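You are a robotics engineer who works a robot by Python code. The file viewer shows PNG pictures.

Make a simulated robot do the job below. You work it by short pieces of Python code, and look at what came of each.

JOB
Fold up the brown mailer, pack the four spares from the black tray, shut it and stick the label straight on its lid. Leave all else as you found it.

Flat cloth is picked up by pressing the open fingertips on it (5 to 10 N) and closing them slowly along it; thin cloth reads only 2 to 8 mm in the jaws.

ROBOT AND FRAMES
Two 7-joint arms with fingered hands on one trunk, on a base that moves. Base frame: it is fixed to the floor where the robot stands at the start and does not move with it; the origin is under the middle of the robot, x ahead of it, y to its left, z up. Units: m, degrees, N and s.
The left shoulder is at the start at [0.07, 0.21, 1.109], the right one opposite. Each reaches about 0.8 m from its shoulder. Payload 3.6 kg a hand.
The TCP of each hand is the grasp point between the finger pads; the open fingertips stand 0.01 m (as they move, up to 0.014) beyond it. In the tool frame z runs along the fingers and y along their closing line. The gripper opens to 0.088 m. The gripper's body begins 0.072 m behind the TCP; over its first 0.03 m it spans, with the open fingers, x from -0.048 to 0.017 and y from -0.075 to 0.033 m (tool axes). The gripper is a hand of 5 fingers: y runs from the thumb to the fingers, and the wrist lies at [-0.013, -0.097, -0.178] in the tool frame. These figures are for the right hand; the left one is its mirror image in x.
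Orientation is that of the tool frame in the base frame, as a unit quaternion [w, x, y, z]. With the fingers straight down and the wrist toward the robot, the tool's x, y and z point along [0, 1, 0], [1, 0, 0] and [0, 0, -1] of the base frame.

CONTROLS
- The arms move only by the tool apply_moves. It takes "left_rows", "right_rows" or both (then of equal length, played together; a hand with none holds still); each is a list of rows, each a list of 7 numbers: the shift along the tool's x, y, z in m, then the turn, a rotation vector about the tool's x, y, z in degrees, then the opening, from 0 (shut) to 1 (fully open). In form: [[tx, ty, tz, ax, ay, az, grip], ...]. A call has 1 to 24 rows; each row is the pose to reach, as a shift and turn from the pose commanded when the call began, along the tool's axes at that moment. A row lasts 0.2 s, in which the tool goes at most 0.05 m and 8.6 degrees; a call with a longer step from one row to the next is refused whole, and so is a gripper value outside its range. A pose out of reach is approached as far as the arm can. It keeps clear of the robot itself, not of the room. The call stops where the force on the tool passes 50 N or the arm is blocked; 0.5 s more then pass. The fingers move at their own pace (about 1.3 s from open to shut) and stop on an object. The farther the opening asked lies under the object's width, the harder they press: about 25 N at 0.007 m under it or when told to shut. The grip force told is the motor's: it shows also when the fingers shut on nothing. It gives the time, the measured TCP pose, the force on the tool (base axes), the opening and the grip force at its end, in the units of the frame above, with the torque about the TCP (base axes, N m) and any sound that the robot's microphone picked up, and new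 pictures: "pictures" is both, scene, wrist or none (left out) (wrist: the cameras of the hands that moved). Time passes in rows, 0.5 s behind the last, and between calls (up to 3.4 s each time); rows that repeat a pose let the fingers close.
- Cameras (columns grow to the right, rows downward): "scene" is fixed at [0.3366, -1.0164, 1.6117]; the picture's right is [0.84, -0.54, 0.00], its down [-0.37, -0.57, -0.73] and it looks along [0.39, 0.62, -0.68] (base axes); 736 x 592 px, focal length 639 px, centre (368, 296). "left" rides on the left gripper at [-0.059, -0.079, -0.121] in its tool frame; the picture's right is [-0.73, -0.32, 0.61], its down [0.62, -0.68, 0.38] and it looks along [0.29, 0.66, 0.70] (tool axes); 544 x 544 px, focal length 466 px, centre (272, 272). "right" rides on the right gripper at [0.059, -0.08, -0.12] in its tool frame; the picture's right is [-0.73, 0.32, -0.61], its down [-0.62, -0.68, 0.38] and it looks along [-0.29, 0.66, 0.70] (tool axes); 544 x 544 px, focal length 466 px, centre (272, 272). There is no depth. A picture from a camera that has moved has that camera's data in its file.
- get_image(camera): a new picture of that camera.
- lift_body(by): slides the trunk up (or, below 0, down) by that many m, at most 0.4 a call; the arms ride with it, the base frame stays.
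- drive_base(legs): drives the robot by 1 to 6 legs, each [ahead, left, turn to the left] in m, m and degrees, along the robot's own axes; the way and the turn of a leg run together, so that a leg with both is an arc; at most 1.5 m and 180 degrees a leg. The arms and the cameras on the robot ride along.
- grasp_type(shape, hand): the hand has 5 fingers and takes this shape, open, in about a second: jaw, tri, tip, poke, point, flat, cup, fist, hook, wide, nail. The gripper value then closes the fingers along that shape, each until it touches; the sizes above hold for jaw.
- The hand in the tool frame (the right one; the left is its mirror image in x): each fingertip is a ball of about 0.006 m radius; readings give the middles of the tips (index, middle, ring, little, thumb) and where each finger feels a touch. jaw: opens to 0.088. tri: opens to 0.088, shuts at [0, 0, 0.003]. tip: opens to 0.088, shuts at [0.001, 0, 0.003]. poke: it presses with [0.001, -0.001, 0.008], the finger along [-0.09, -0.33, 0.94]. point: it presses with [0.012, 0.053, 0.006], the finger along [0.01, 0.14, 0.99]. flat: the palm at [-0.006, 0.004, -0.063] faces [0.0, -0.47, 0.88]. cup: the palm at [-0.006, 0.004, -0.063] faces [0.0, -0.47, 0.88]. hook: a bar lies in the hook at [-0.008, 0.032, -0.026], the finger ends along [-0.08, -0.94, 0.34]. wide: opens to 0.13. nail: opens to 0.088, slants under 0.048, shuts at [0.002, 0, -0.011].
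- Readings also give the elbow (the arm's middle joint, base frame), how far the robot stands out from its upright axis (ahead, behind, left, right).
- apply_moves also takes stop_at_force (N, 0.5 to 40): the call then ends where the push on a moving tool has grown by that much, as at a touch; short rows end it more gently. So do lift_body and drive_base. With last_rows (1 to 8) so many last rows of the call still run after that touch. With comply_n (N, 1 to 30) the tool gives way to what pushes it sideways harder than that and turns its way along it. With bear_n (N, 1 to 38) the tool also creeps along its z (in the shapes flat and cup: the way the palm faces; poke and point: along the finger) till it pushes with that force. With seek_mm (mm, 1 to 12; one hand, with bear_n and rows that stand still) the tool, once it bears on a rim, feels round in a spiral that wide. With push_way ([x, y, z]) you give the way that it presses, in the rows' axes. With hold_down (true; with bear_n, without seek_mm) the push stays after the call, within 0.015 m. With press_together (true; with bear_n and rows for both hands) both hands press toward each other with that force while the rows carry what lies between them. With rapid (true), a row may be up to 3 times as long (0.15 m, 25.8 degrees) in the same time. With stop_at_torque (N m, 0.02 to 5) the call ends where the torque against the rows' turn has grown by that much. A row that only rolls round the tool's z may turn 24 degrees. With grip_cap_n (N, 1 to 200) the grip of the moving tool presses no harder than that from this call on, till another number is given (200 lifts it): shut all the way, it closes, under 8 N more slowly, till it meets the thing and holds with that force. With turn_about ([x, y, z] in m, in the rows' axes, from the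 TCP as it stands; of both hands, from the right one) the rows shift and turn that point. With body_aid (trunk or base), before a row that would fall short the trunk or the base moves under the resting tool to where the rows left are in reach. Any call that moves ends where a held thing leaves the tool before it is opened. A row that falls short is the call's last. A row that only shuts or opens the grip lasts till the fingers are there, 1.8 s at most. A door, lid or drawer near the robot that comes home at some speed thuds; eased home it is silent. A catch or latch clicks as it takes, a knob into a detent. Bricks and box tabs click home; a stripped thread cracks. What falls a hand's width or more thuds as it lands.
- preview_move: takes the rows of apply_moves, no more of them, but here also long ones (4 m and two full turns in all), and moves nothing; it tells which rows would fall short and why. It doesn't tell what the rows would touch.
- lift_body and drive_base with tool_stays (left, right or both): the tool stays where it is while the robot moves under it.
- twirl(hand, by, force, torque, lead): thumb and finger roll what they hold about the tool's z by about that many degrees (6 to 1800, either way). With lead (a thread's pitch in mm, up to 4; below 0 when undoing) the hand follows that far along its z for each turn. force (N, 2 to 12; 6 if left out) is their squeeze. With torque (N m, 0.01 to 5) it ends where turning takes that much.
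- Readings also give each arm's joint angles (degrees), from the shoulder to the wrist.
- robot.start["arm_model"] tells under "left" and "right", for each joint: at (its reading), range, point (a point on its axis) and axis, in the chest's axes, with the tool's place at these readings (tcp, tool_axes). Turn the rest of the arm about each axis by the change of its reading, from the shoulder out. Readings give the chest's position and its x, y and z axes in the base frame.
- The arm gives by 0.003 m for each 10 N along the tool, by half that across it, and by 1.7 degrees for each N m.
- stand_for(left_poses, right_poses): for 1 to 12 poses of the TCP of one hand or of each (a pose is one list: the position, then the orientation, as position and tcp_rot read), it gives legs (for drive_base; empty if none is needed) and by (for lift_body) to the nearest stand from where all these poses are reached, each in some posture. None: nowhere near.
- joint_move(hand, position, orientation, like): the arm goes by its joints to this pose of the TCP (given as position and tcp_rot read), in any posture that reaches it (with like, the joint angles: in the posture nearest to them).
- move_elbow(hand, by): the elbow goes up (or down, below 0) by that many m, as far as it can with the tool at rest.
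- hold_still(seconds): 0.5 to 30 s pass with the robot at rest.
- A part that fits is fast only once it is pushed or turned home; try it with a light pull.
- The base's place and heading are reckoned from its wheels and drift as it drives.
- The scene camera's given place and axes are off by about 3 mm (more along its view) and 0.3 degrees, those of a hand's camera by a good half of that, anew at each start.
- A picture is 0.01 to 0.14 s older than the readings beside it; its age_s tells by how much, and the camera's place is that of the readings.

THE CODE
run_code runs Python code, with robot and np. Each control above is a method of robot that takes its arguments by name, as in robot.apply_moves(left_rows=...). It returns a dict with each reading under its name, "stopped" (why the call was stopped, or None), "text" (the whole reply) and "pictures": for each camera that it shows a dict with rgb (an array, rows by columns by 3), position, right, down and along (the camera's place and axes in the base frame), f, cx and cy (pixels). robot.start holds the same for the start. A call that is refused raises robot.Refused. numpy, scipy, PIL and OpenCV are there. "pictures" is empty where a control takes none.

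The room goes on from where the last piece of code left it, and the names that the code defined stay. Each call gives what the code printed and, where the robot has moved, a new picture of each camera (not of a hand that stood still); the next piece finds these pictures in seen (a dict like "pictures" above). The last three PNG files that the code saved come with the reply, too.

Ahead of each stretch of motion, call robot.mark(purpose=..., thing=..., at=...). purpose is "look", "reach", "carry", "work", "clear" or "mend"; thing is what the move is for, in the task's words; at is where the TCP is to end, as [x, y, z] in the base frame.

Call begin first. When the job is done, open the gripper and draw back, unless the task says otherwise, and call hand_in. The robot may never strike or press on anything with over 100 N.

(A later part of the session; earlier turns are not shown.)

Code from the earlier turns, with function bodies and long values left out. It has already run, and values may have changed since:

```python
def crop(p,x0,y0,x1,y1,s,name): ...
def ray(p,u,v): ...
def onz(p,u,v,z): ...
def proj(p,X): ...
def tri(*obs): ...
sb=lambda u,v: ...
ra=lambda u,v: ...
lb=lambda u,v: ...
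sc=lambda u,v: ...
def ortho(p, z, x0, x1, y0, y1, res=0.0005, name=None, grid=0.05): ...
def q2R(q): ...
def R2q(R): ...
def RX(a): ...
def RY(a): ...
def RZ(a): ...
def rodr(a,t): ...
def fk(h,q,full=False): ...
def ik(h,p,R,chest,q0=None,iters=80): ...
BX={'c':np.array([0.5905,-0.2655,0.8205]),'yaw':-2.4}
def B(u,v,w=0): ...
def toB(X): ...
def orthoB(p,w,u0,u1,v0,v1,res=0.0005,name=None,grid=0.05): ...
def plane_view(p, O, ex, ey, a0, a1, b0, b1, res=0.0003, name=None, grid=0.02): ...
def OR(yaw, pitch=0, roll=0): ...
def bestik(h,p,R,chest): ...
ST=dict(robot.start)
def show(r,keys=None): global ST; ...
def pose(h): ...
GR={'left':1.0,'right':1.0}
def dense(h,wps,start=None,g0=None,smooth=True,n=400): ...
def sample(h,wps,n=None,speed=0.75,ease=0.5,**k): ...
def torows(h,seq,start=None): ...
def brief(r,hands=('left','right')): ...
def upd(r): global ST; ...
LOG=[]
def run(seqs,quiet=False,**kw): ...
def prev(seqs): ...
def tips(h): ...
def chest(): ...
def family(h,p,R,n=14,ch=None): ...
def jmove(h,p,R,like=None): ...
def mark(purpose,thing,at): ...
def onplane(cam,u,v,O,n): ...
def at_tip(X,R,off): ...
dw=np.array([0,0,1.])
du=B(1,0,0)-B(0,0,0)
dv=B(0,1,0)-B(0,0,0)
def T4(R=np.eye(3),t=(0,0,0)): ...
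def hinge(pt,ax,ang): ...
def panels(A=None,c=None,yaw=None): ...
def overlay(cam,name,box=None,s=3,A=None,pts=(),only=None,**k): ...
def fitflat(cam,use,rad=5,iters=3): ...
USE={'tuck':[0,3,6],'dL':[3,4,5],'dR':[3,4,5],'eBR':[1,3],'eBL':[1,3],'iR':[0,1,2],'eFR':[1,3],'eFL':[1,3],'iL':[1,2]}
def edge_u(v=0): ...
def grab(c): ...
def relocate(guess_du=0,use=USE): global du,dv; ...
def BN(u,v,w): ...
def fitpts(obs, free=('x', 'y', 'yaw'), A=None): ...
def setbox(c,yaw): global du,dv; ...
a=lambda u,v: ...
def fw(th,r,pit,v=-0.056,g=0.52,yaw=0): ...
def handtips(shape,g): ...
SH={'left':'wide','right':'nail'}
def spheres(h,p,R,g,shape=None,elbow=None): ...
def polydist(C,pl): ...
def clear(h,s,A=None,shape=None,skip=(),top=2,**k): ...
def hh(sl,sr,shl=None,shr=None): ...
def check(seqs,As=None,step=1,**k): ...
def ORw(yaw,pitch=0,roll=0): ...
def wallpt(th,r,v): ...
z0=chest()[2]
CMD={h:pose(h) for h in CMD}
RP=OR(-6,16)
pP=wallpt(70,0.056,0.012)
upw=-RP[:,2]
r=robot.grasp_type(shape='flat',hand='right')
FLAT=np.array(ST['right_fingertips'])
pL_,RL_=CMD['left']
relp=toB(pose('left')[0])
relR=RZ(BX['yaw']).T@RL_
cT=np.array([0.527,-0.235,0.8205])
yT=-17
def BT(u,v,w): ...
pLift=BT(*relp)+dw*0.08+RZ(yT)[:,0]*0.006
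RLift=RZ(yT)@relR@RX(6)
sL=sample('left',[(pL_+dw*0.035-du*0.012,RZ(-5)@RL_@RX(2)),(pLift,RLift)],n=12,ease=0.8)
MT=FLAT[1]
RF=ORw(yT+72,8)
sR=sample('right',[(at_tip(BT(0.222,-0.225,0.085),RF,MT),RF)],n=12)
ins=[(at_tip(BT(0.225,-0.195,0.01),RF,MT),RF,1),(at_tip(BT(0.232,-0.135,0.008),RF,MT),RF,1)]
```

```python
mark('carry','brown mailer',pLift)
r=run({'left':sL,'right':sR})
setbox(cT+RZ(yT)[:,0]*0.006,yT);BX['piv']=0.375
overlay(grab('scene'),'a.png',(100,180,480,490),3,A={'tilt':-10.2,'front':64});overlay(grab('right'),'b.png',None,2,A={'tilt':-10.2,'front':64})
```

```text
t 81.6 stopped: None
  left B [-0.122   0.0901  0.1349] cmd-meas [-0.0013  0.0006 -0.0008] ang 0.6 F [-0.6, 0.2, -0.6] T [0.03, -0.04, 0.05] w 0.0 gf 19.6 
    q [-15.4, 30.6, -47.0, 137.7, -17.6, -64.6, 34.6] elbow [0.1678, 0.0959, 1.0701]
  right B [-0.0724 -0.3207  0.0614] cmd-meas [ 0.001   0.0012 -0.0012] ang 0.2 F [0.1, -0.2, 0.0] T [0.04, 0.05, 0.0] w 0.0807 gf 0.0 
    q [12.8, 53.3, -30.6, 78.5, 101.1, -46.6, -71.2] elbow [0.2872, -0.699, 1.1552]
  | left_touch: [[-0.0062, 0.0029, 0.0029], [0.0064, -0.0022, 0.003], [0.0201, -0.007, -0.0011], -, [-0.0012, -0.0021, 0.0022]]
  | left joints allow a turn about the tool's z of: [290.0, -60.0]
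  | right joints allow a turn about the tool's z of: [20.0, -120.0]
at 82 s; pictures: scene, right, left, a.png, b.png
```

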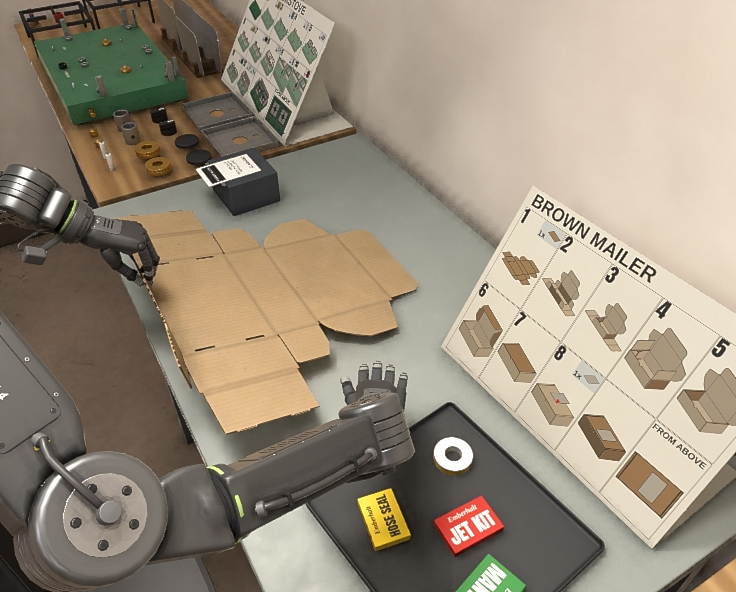

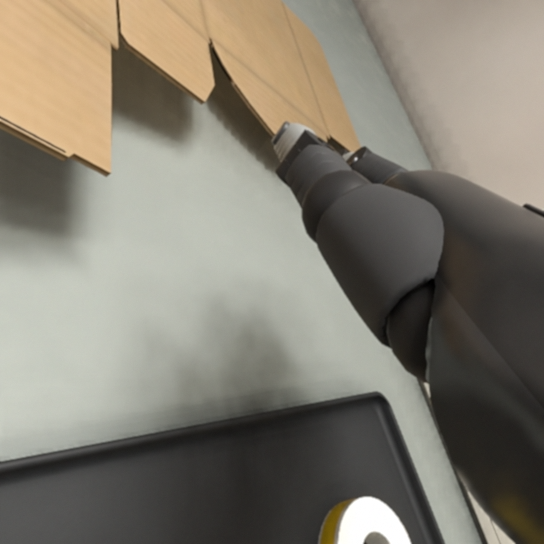

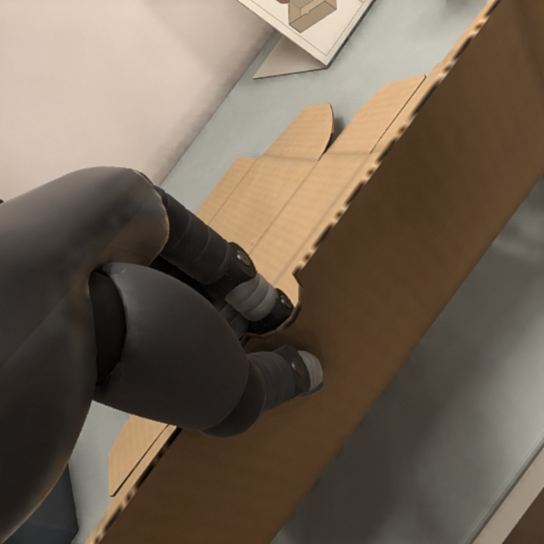

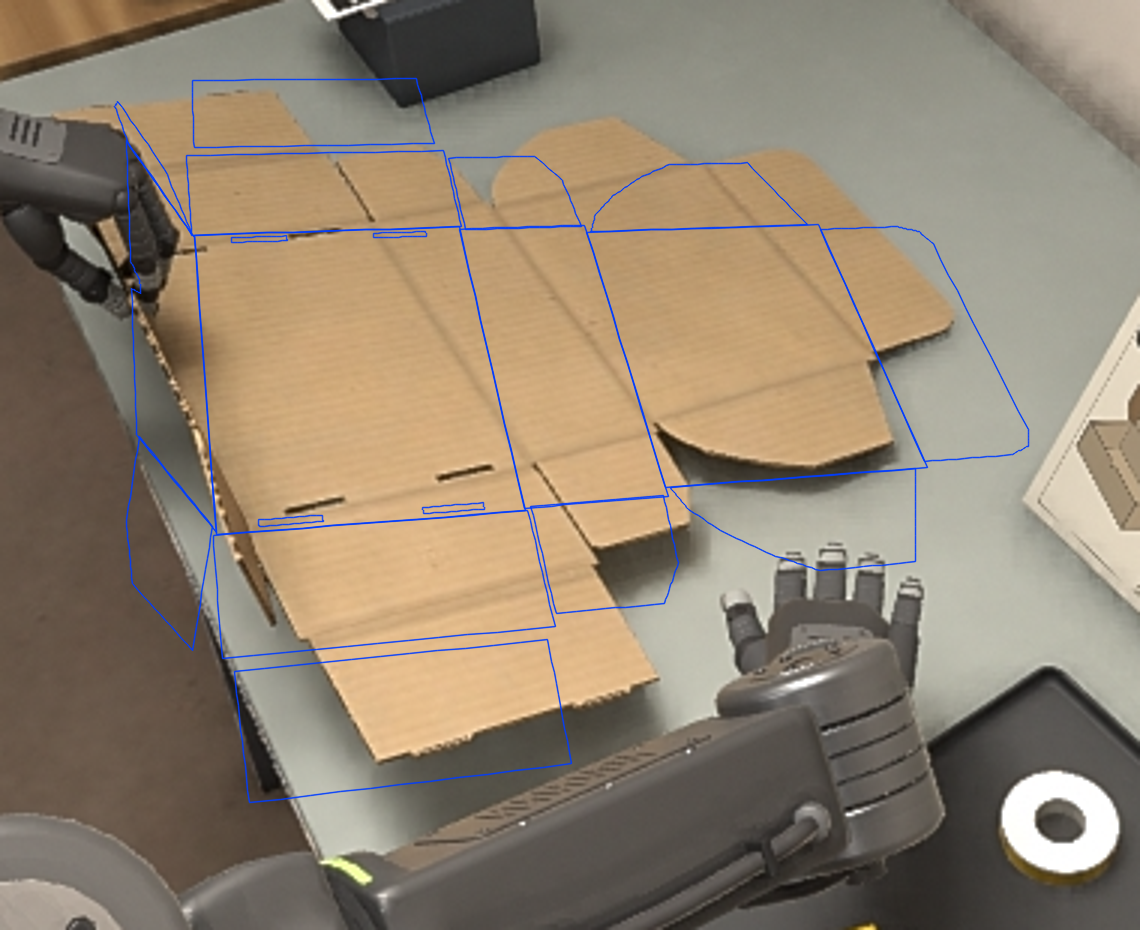

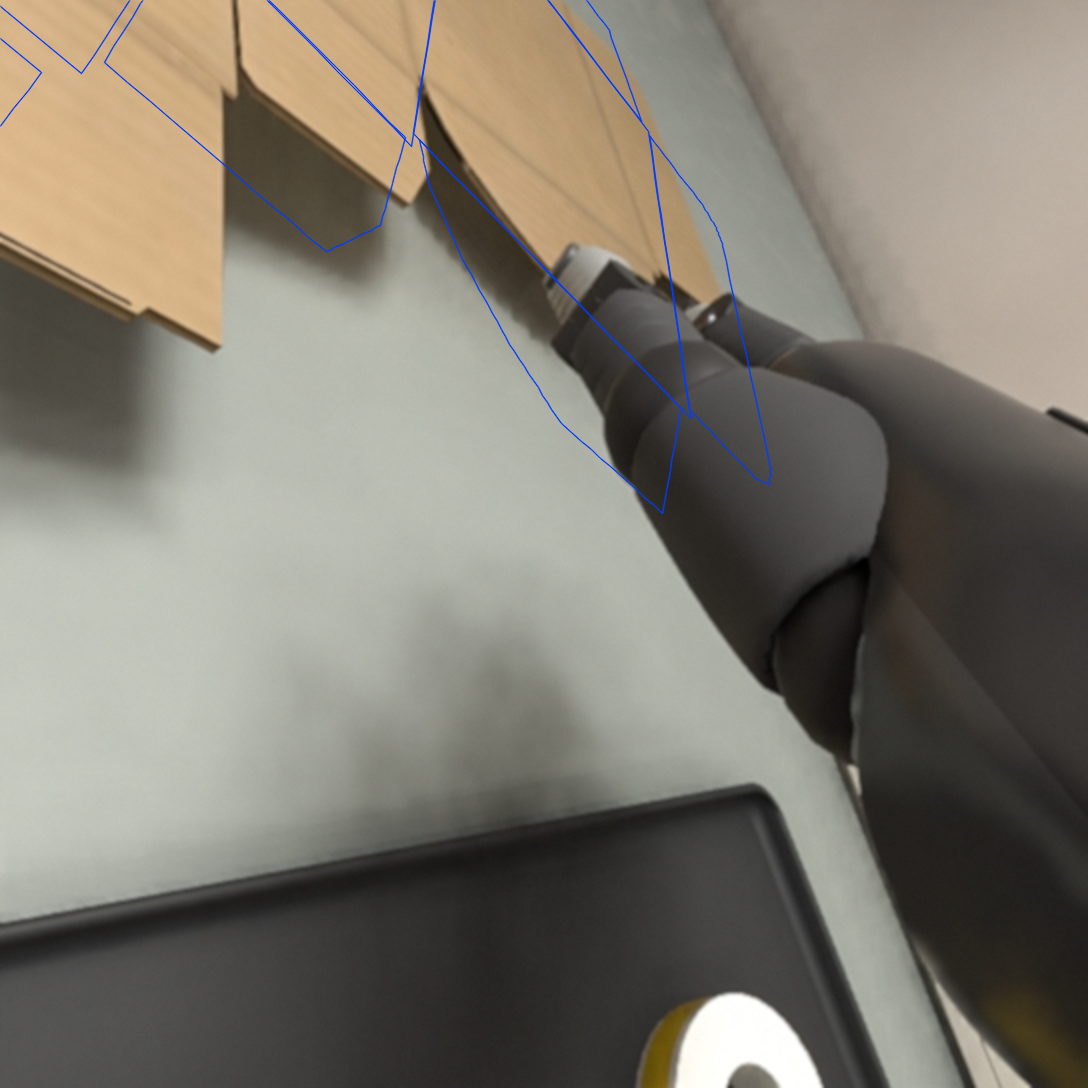

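```python
sc1=grab('scene');rc=grab('right');a=lambda u,v:(100+u/3,180+v/3)
obs=[(sc1,'iR',1,*a(376,758)),(sc1,'iR',2,*a(658,679)),(sc1,'dR',5,*a(892,441)),(sc1,'dR',4,*a(815,466)),(sc1,'dL',5,*a(618,117)),(sc1,'iL',2,*a(276,93)),(sc1,'eBR',2,*a(688,524)),(sc1,'dR',0,*a(656,424)),(sc1,'tuck',0,*a(874,352)),(sc1,'eBR',0,*a(535,464)),(rc,'iR',2,220/2,343/2),(rc,'eBR',2,412/2,200/2)]
A,c,yaw=fitpts(obs,('x','y','z','yaw','tilt','back','lid'),{'tilt':-10,'front':64})
print(tri((sc1,*a(688,524)),(rc,206,100)),tri((sc1,*a(658,679)),(rc,110,171.5)),tri((sc1,*a(656,424)),(rc,211,40)))
for n in('dR','tuck'):print(panels(A,c,yaw)[n])
```

```text
{'x': np.float64(0.5153), 'y': np.float64(-0.2142), 'z': np.float64(0.7904), 'yaw': np.float64(-2.7698), 'tilt': np.float64(-13.899), 'back': np.float64(5.8508), 'lid': np.float64(0.0457)} res [-1.5 -0.2 -1.5  0.3  0.7  0.2 -0.4  0.1 -0.  -0.5  0.4 -0.8 -0.8 -0.3 -0.9 -1.3 -0.7  0.2 -0.9 -0.6  0.8  1.1 -0.4  0.4]
(array([ 0.649 , -0.4132,  0.8547]), [0.0007, 0.0007]) (array([ 0.5832, -0.4974,  0.8616]), [0.0013, 0.0013]) (array([ 0.674 , -0.3334,  0.848 ]), [0.0008, 0.0008])
[[ 0.6737 -0.333   0.8509]
 [ 0.6788 -0.3502  0.8501]
 [ 0.6928 -0.3699  0.848 ]
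 [ 0.7127 -0.3889  0.8451]
 [ 0.7347 -0.404   0.8419]
 [ 0.7872 -0.4065  0.8345]
 [ 0.8132 -0.3397  0.8313]]
[[ 0.8204 -0.3351  0.8303]
 [ 0.8728 -0.3376  0.823 ]
 [ 0.8859 -0.3322  0.8211]
 [ 0.8915 -0.3195  0.8204]
 [ 0.8999 -0.1457  0.8204]
 [ 0.8956 -0.1325  0.8211]
 [ 0.883  -0.1258  0.823 ]
 [ 0.8306 -0.1233  0.8303]]
at 82 s; pictures: none, as the robot has not moved
```

```python
pL_,RL_=CMD['left']
p2=pL_+dw*0.015+np.array([0.003,-0.002,0]);R2=RZ(-15)@RL_
sL=sample('left',[(p2,R2)],n=7,ease=0.8)
sR=sample('right',[(at_tip(BT(0.218,-0.225,0.035),RF,MT),RF)],n=7)
prev({'left':sL,'right':sR})
mark('carry','brown mailer',p2)
r=run({'left':sL,'right':sR})
A1=dict(A);A1['tilt']=-15.5
overlay(grab('scene'),'a.png',(100,180,480,490),3,A=A1,c=np.array([0.513,-0.235,0.7904]),yaw=-16)
```

```text
every row is in reach
left fingertips at the last pose, as now bent (base frame): [[0.449, -0.212, 0.967], [0.453, -0.201, 0.968], [0.459, -0.186, 0.971], [0.469, -0.177, 0.981], [0.442, -0.203, 0.967]]
right fingertips at the last pose, as now bent (base frame): [[0.65, -0.509, 0.864], [0.67, -0.513, 0.861], [0.681, -0.529, 0.863], [0.685, -0.557, 0.87], [0.609, -0.525, 0.878]]
t 83.5 stopped: None
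  left B [-0.0901  0.0046  0.1513] cmd-meas [-0.0006  0.0015 -0.0022] ang 0.4 F [0.0, 0.7, -0.4] T [-0.01, 0.01, -0.04] w 0.0 gf 20.4 
    q [-6.7, 39.0, -48.0, 139.8, 1.1, -60.6, 25.1] elbow [0.209, 0.1346, 1.0859]
  right B [ 0.1757 -0.3022  0.0122] cmd-meas [ 0.0019 -0.0002 -0.002 ] ang 0.3 F [-0.3, -0.2, -0.3] T [0.01, -0.01, -0.02] w 0.0807 gf 0.1 
    q [12.9, 46.5, -30.4, 68.2, 101.9, -46.7, -80.6] elbow [0.2917, -0.6744, 1.1267]
  | left_touch: [[-0.0031, 0.0029, 0.0024], [0.0063, -0.0007, 0.0032], [0.0207, -0.0063, -0.0015], -, [-0.0012, -0.0027, 0.002]]
  | left joints allow a turn about the tool's z of: [290.0, -70.0]
  | right joints allow a turn about the tool's z of: [20.0, -70.0]
at 84 s; pictures: scene, right, left, a.png
```

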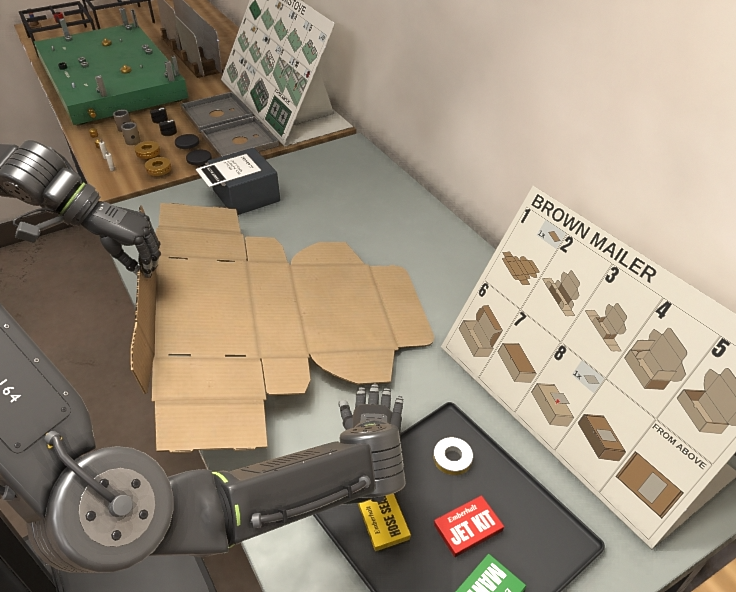

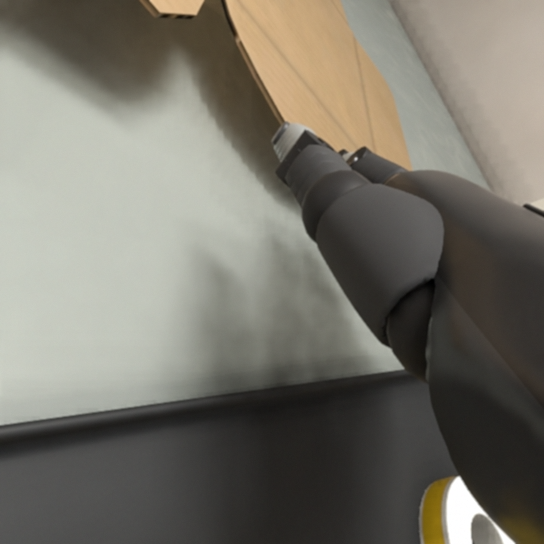

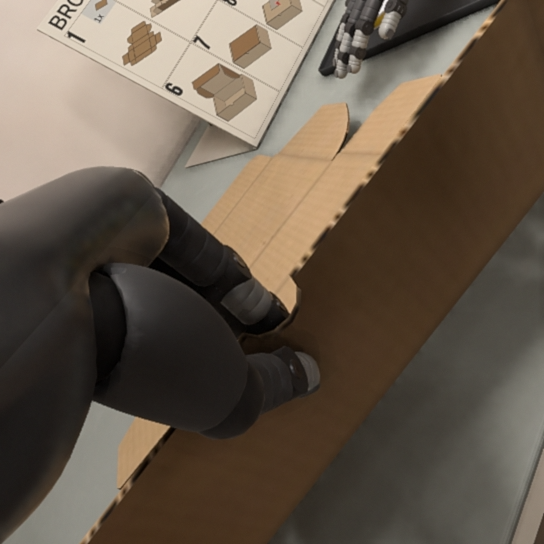

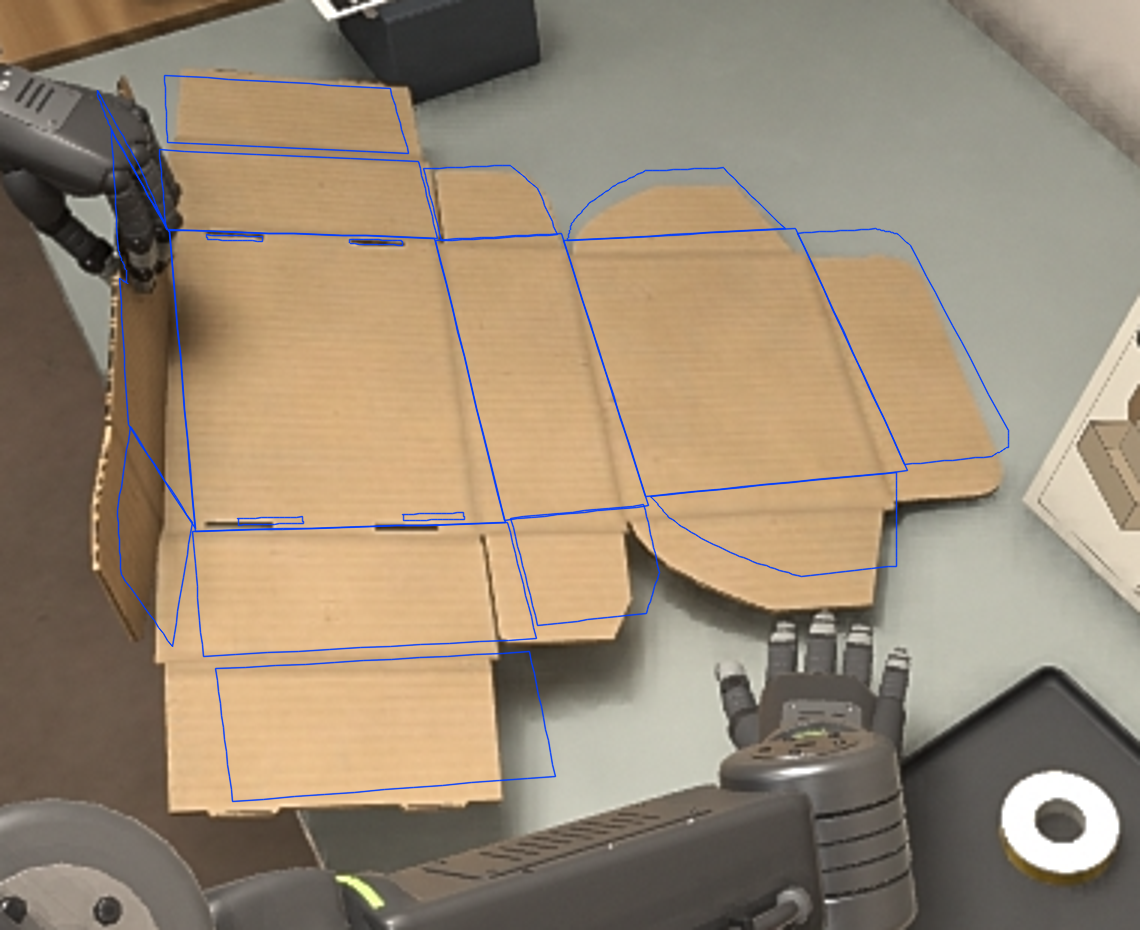

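```python
sc1=grab('scene');rc=grab('right');lc=grab('left');a=lambda u,v:(100+u/3,180+v/3)
obs=[(sc1,'iR',1,*a(170,809)),(sc1,'iR',2,*a(500,798)),(sc1,'dR',5,*a(873,604)),(sc1,'dR',4,*a(768,606)),(sc1,'dL',5,*a(733,185)),(sc1,'iL',2,*a(408,86)),(sc1,'eBR',2,*a(616,636)),(sc1,'dR',0,*a(628,521)),(sc1,'tuck',0,*a(896,502)),(sc1,'eBR',0,*a(484,535)),(rc,'eBR',2,196,14),(lc,'dR',5,329,104),(lc,'dR',4,346,102)]
BX['c']=np.array([0.513,-0.235,0.7904]);BX['yaw']=-19
A1,c1,y1=fitpts(obs,('x','y','z','yaw','tilt','back','lid'),A1)
Pn=panels(A1,c1,y1)
for n in('base','dR','tuck','eBR'):print(n,Pn[n])
overlay(lc,'a.png',None,2,A=A1,c=c1,yaw=y1);overlay(rc,'b.png',None,2,A=A1,c=c1,yaw=y1)
```

```text
{'x': np.float64(0.5054), 'y': np.float64(-0.2431), 'z': np.float64(0.7982), 'yaw': np.float64(-19.1382), 'tilt': np.float64(-15.9875), 'back': np.float64(5.3341), 'lid': np.float64(-4.9425)} res [ 3.8  0.5  5.2  0.3  2.3  3.   5.2  2.5  1.1  3.1 -0.2 -0.1  2.4 -0.3  3.1 -2.  -0.2  3.3  2.8 -1.7 -5.2 -3.6 -5.   2.2 -2.7 -2.5]
base [[ 0.4102 -0.3371  0.9225]
 [ 0.5492 -0.3854  0.8804]
 [ 0.6279 -0.1586  0.8804]
 [ 0.4889 -0.1104  0.9225]]
dR [[ 0.6259 -0.4025  0.8655]
 [ 0.6258 -0.4204  0.8639]
 [ 0.6332 -0.4431  0.8598]
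 [ 0.6464 -0.4667  0.8542]
 [ 0.6628 -0.4872  0.848 ]
 [ 0.711  -0.504   0.8337]
 [ 0.7542 -0.447   0.8276]]
tuck [[ 0.7622 -0.4445  0.8257]
 [ 0.8105 -0.4612  0.8114]
 [ 0.8243 -0.4596  0.8079]
 [ 0.8331 -0.4489  0.8066]
 [ 0.8901 -0.2846  0.8066]
 [ 0.8898 -0.2707  0.8079]
 [ 0.88   -0.2609  0.8114]
 [ 0.8317 -0.2442  0.8257]]
eBR [[ 0.5534 -0.3837  0.8797]
 [ 0.5292 -0.4536  0.8797]
 [ 0.5802 -0.4713  0.8696]
 [ 0.6008 -0.4509  0.8672]
 [ 0.6194 -0.4065  0.8666]]
at 84 s; pictures: a.png, b.png
```

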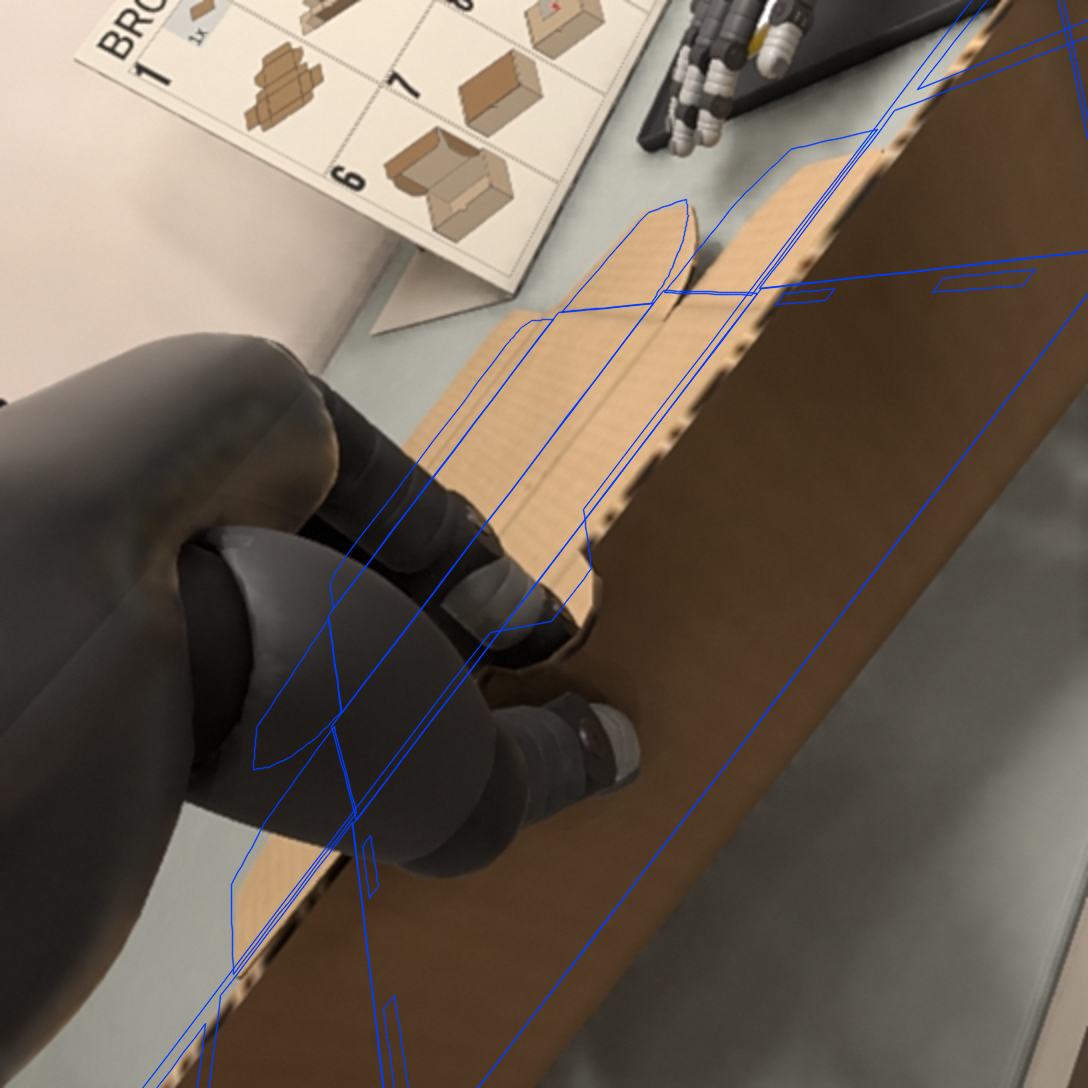

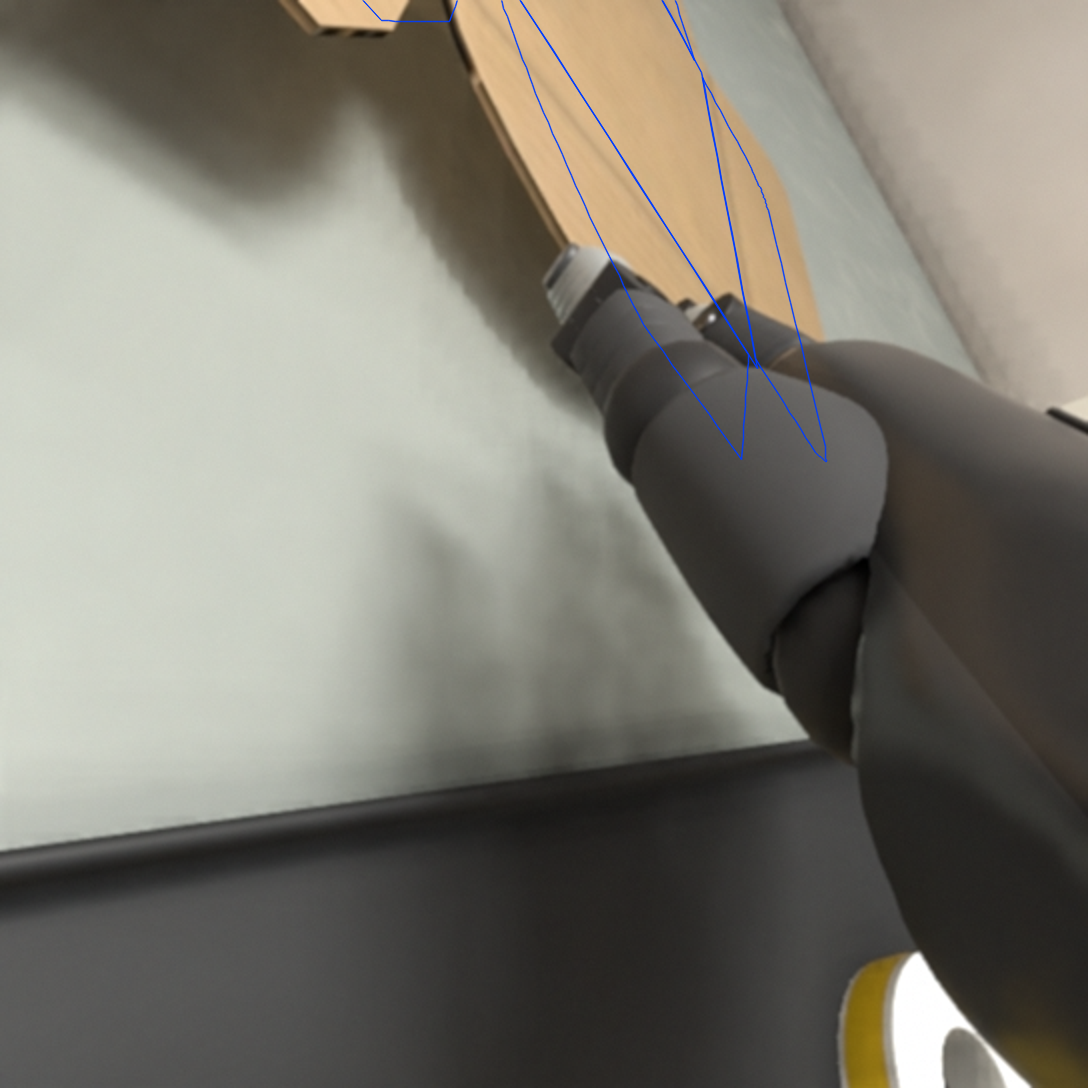

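```python
obs=obs[:10]+[(rc,'eBR',2,159,13),(rc,'eBR',3,196,13),(lc,'dR',4,346,103)]
A1,c1,y1=fitpts(obs,('x','y','z','yaw','tilt','back','lid'),A1)
Pn=panels(A1,c1,y1)
for n in('base','dR','tuck','eBR'):print(n,Pn[n])
print(tips('right'))
```

```text
{'x': np.float64(0.5035), 'y': np.float64(-0.2356), 'z': np.float64(0.7918), 'yaw': np.float64(-19.8583), 'tilt': np.float64(-15.9981), 'back': np.float64(2.3193), 'lid': np.float64(5.6492)} res [-1.4 -0.2 -0.6  0.8 -0.7 -0.1  1.2  2.   0.9  0.1 -0.3  1.  -2.6  2.1 -1.   0.9 -1.8 -1.3 -0.8 -0.7  1.2 -0.7  0.5  1.3 -0.8  0.9]
base [[ 0.4072 -0.3284  0.9162]
 [ 0.5456 -0.3784  0.874 ]
 [ 0.6271 -0.1527  0.874 ]
 [ 0.4888 -0.1027  0.9162]]
dR [[ 0.6213 -0.3962  0.8555]
 [ 0.6211 -0.4142  0.8546]
 [ 0.6287 -0.4371  0.8526]
 [ 0.6421 -0.4611  0.8496]
 [ 0.6588 -0.482   0.8464]
 [ 0.7081 -0.4998  0.839 ]
 [ 0.7526 -0.4436  0.8358]]
tuck [[ 0.7609 -0.4413  0.8348]
 [ 0.8102 -0.4591  0.8274]
 [ 0.8244 -0.4578  0.8256]
 [ 0.8334 -0.4473  0.8249]
 [ 0.8925 -0.2836  0.8249]
 [ 0.8923 -0.2697  0.8256]
 [ 0.8822 -0.2597  0.8274]
 [ 0.8329 -0.2419  0.8348]]
eBR [[ 0.5498 -0.3767  0.8732]
 [ 0.5247 -0.4463  0.8732]
 [ 0.5749 -0.4645  0.8602]
 [ 0.5956 -0.4443  0.8571]
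 [ 0.6147 -0.4001  0.8564]]
[[ 0.649  -0.5082  0.8642]
 [ 0.6692 -0.5116  0.8623]
 [ 0.6798 -0.5282  0.8638]
 [ 0.6833 -0.5553  0.8702]
 [ 0.6081 -0.5241  0.8787]]
at 84 s; pictures: none, as the robot has not moved
```

```python
FLAT=np.array(ST['right_fingertips']);MT=FLAT[1];print(FLAT)
RF=ORw(55,9)
print([np.round((RF@(t-MT))[2],4) for t in FLAT])
sR=sample('right',[(at_tip([0.671,-0.509,0.8285],RF,MT),RF)],n=3,ease=0.8)
sR+=sample('right',[(at_tip([0.681,-0.470,0.8275],RF,MT),RF),(at_tip([0.684,-0.462,0.833],RF,MT),RF)],n=4,start=sR[-1][:2])
mark('reach','brown mailer lid',sR[-1][0])
r=run({'right':sR});print(tips('right'))
```

```text
[[ 0.0098  0.081  -0.0204]
 [-0.0087  0.0895 -0.0174]
 [-0.0269  0.0824 -0.02  ]
 [-0.0453  0.0633 -0.0292]
 [ 0.0342  0.0469 -0.0397]]
[np.float64(0.0016), np.float64(0.0), np.float64(0.0015), np.float64(0.0076), np.float64(0.0154)]
t 85.6 stopped: None
  right B [ 0.2038 -0.2393  0.0128] cmd-meas [-0.0001  0.0004 -0.0014] ang 0.2 F [-0.5, -0.6, -0.6] T [0.01, 0.0, -0.02] w 0.0807 gf 0.0 
    q [15.5, 38.8, -32.7, 63.9, 97.5, -43.4, -80.5] elbow [0.3092, -0.6436, 1.1036]
  | left_touch: [[-0.0069, 0.0026, 0.0023], [0.0057, -0.0029, 0.0029], -, -, [-0.0001, -0.0033, 0.0017]]
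  | right_touch: [-, [-0.006, 0.0942, -0.014], -, -, -]
  | right joints allow a turn about the tool's z of: [20.0, -60.0]
[[ 0.664  -0.4592  0.8361]
 [ 0.6821 -0.4631  0.8329]
 [ 0.6948 -0.4791  0.8359]
 [ 0.6982 -0.5063  0.842 ]
 [ 0.6229 -0.4751  0.8498]]
at 86 s; pictures: scene, right
```

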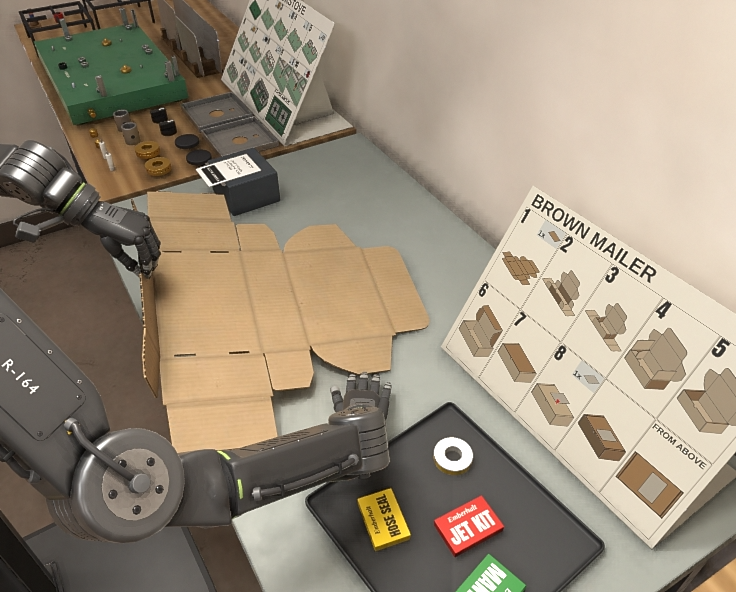

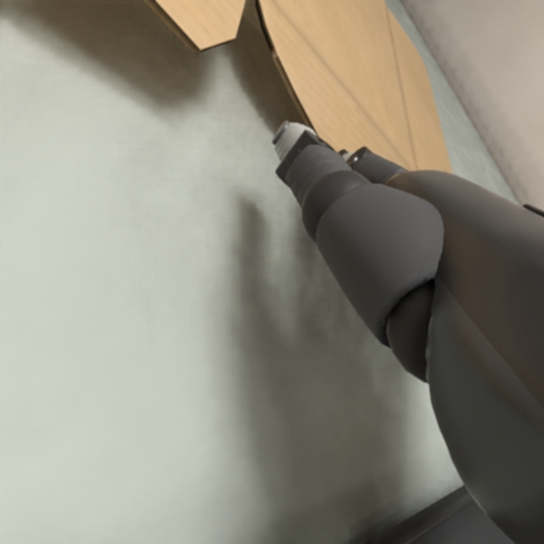

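```python
sc1=grab('scene');rc=grab('right');lc=grab('left')
crop(sc1,130,180,450,460,4,'a.png');crop(rc,130,0,470,240,4,'b.png');crop(lc,170,0,480,250,4,'c.png')
print(LOG[-1]['text'])
```

```text
t: 85.6
left_position: [0.4482, -0.2055, 0.9716]
left_tcp_rot: [0.077, 0.899, 0.429, 0.04]
left_ft_force: [-0.1, 0.3, -0.2]
left_torque: [0.03, -0.02, 0.15]
left_grip_width: 0.0
left_finger_force: 19.9
left_shape: wide
left_fingertips: [[-0.0062, 0.0041, 0.0044], [0.0076, 0.0004, 0.0022], [0.023, -0.0032, -0.0034], [0.0362, 0.0011, -0.0102], [-0.0021, -0.0054, 0.0016]]
left_touch: [[-0.0069, 0.0026, 0.0023], [0.0057, -0.0029, 0.0029], -, -, [-0.0001, -0.0033, 0.0017]]
left_joint angles: [-6.7, 38.9, -48.0, 139.8, 0.9, -60.7, 25.2]
left_elbow: [0.2088, 0.1339, 1.0849]
right_position: [0.6278, -0.5276, 0.8032]
right_tcp_rot: [0.024, 0.301, 0.95, 0.075]
right_ft_force: [-0.5, -0.6, -0.6]
right_torque: [0.01, 0.0, -0.02]
right_grip_width: 0.0807
right_finger_force: 0.0
right_shape: flat
right_fingertips: [[0.0098, 0.081, -0.0204], [-0.0073, 0.0876, -0.0161], [-0.0269, 0.0824, -0.02], [-0.0453, 0.0633, -0.0292], [0.0342, 0.0469, -0.0397]]
right_touch: [-, [-0.006, 0.0942, -0.014], -, -, -]
right_joint angles: [15.5, 38.8, -32.7, 63.9, 97.5, -43.4, -80.5]
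right_elbow: [0.3092, -0.6436, 1.1036]
right joints allow a turn about the tool's z of: [20.0, -60.0]
trunk travel left (down, up): [-0.875, 0.065]
robot x, y, heading: [0.1495, -0.2546, 0.3]
stands out: [0.558, 0.267, 0.461, 0.466]
chest position: [0.1502, -0.2537, 1.3392]
chest axes: [[1.0, -0.0007, -0.0015], [0.0007, 1.0, 0.0005], [0.0015, -0.0005, 1.0]]
at 86 s; pictures: a.png, b.png, c.png
```

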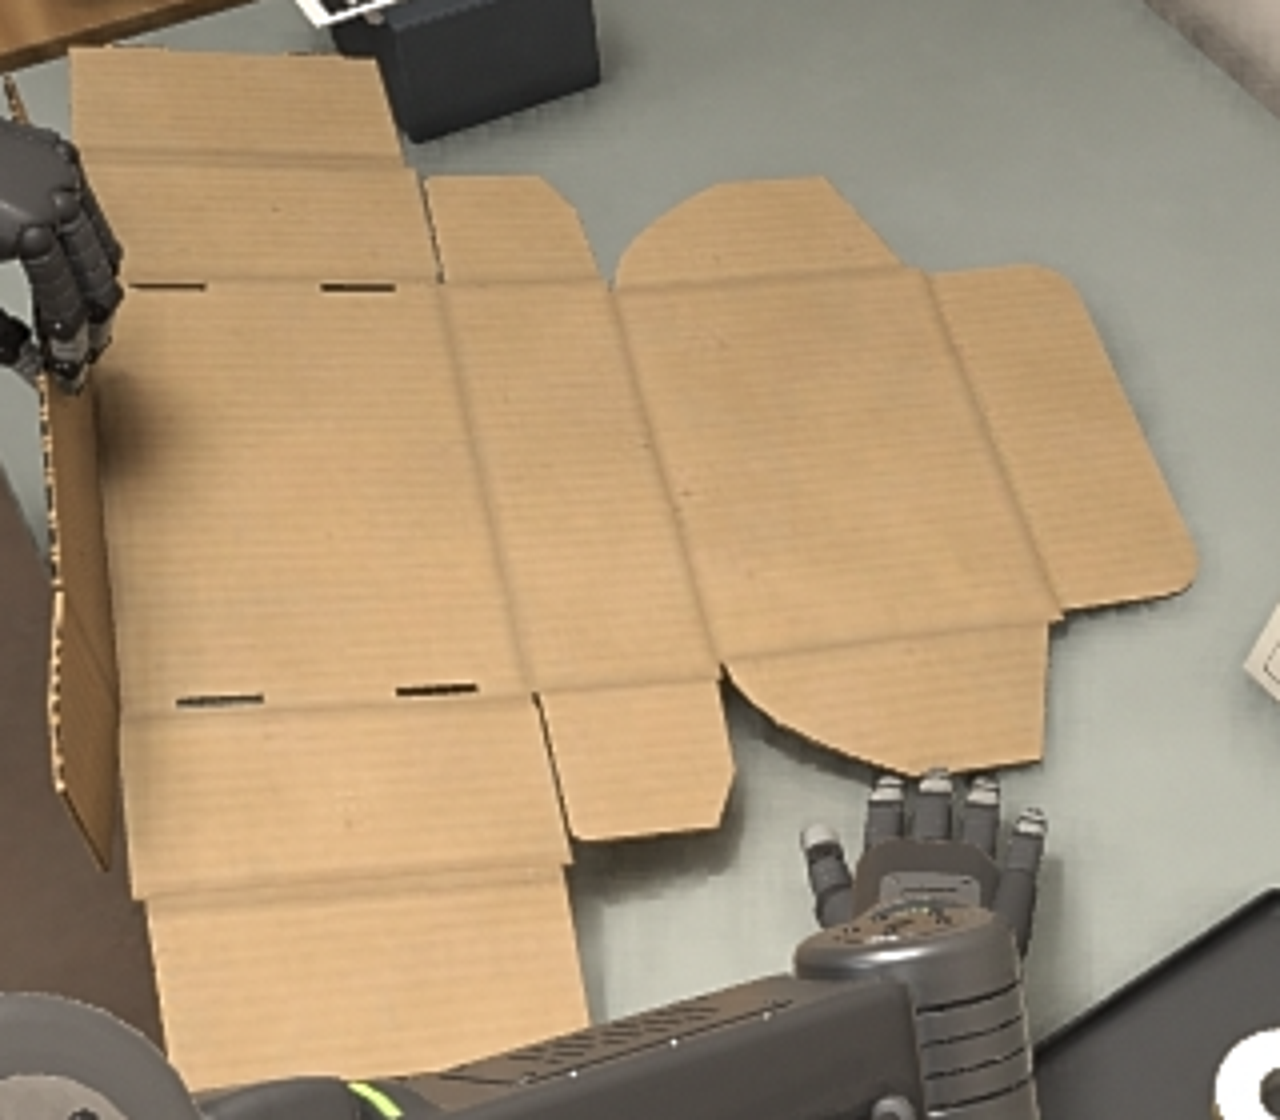

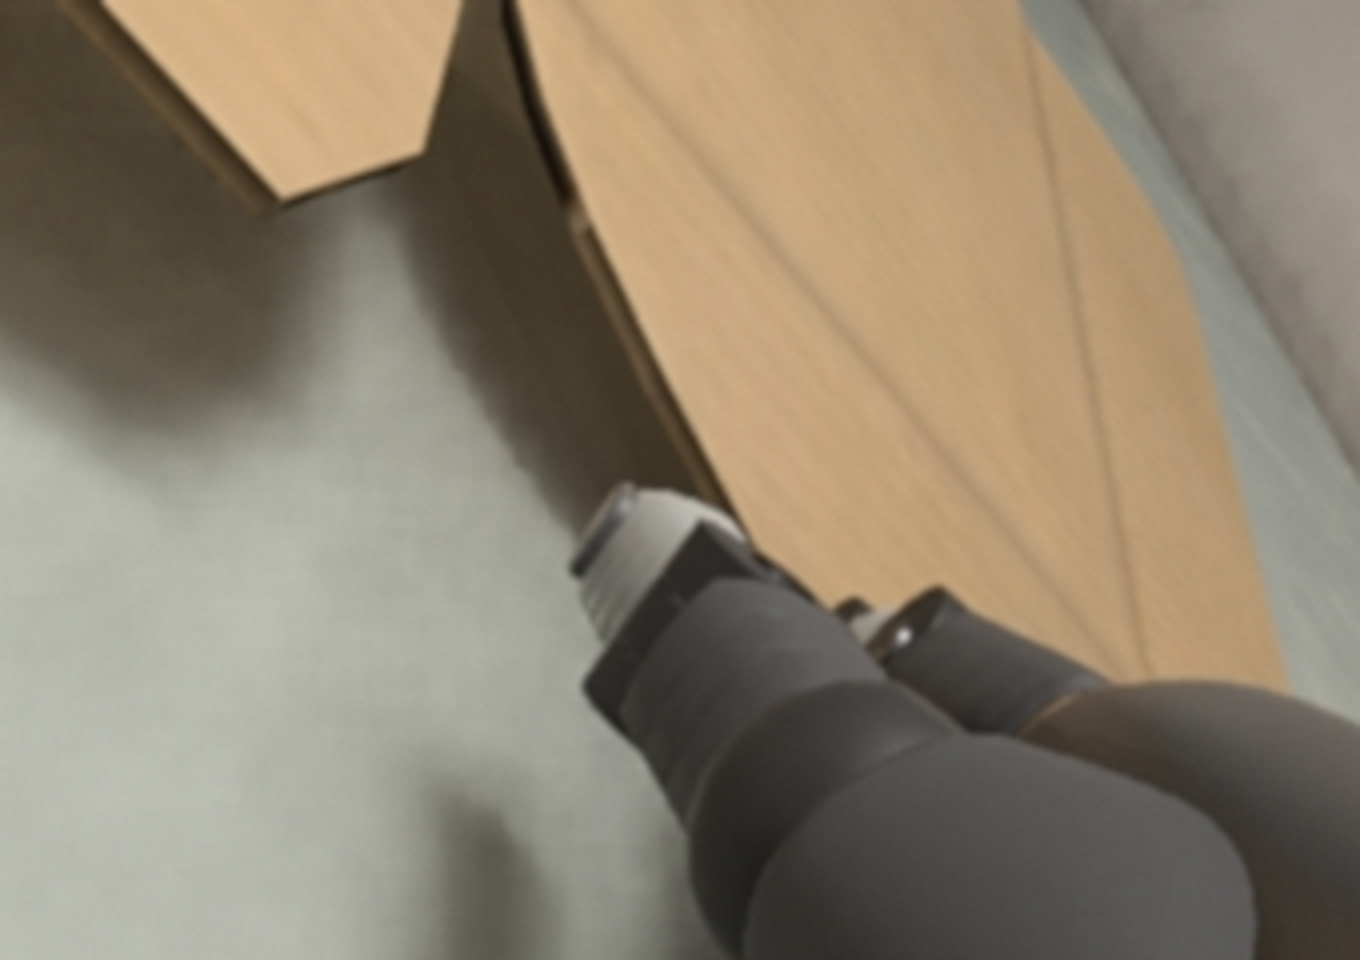

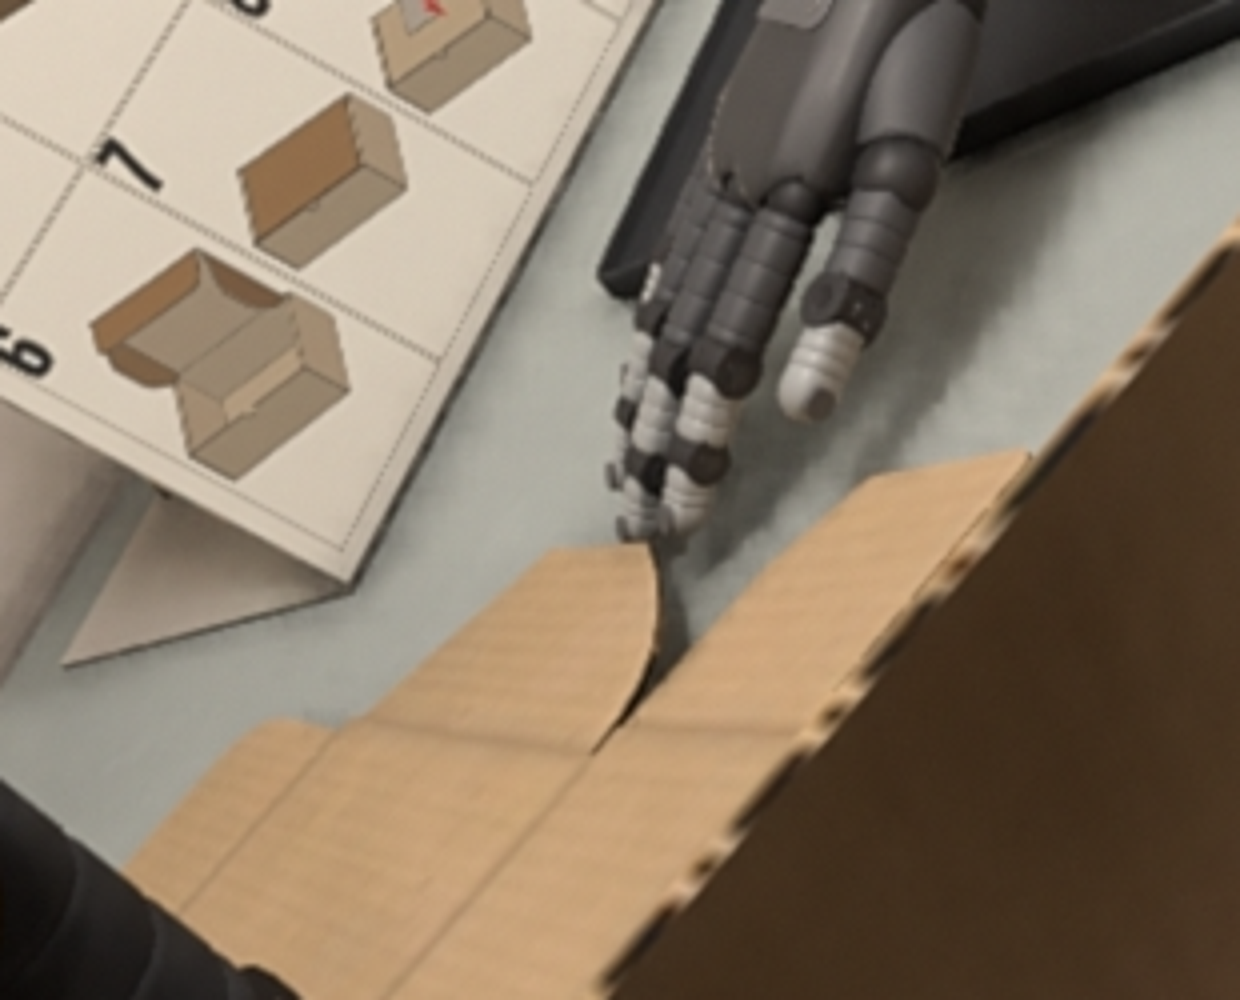

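```python
s_=lambda u,v:(sc1,130+u/4,180+v/4);r_=lambda u,v:(rc,130+u/4,v/4);l_=lambda u,v:(lc,170+u/4,v/4)
for n,o in dict(d4=(s_(908,774),l_(649,543)),d5=(s_(1041,759),l_(553,549)),d0=(s_(722,663),l_(594,752)),d6=(s_(1048,622),l_(365,718)),e2=(s_(720,825),r_(282,200),l_(876,477)),e3=(s_(737,768),r_(424,151)),tk0=(s_(1060,610),l_(333,730))).items(): print(n,*tri(*o))
```

```text
d4 [ 0.6747 -0.4555  0.8342] [0.0002, 0.0002]
d5 [ 0.7278 -0.471   0.8251] [0.0001, 0.0001]
d0 [ 0.6355 -0.3768  0.8498] [0.0, 0.0]
d6 [ 0.7699 -0.4137  0.8294] [0.0006, 0.0006]
e2 [ 0.5937 -0.4476  0.8457] [0.0024, 0.0022, 0.0008]
e3 [ 0.6158 -0.4212  0.8416] [0.0013, 0.0013]
tk0 [ 0.7792 -0.4097  0.8302] [0.001, 0.001]
at 86 s; pictures: none, as the robot has not moved
```

```python
pL_,RL_=CMD['left'];uax=RZ(-16)@np.array([np.cos(np.radians(14)),0,-np.sin(np.radians(14))])
R2=rodr(uax,np.radians(-13))@RL_
sL=[(pL_,RL_,0)]+sample('left',[(pL_,R2)],n=5,ease=0.8)
sR=sample('right',[(at_tip([0.672,-0.497,0.831],RF,MT),RF)],n=3)
prev({'left':sL,'right':sR})
mark('mend','brown mailer lid',sR[-1][0])
r=run({'left':sL,'right':sR})
sc1=grab('scene');rc=grab('right');lc=grab('left')
crop(sc1,130,180,450,460,4,'a.png');crop(rc,130,0,470,240,4,'b.png');crop(lc,170,0,480,250,4,'c.png')
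```

```text
every row is in reach
left fingertips at the last pose, as now bent (base frame): [[0.448, -0.214, 0.969], [0.453, -0.201, 0.966], [0.457, -0.185, 0.968], [0.468, -0.174, 0.973], [0.442, -0.204, 0.967]]
right fingertips at the last pose, as now bent (base frame): [[0.651, -0.494, 0.835], [0.67, -0.498, 0.831], [0.682, -0.515, 0.834], [0.686, -0.542, 0.841], [0.61, -0.511, 0.848]]
t 87.4 stopped: None
  left B [-0.0705  0.0072  0.1806] cmd-meas [-0.0014  0.0007 -0.0014] ang 0.4 F [0.2, 1.0, -1.2] T [0.05, 0.0, -0.03] w 0.0 gf 19.7 
    q [-11.5, 43.2, -42.4, 137.8, 7.5, -45.9, 31.8] elbow [0.1932, 0.1524, 1.0984]
  right B [ 0.2029 -0.2767  0.0124] cmd-meas [ 0.0009  0.0005 -0.003 ] ang 0.2 F [0.8, 0.2, 0.2] T [0.0, 0.03, -0.01] w 0.0807 gf 0.1 
    q [14.2, 41.5, -31.0, 61.6, 102.9, -45.7, -86.5] elbow [0.3019, -0.6549, 1.1117]
  | left_touch: [[-0.0026, 0.0023, 0.0013], [0.0065, -0.0011, 0.0029], [0.0208, -0.0046, -0.0028], -, [0.0, -0.0017, 0.0018]]
  | left joints allow a turn about the tool's z of: [290.0, -70.0]
  | right joints allow a turn about the tool's z of: [20.0, -50.0]
at 87 s; pictures: scene, right, left, a.png, b.png, c.png
```

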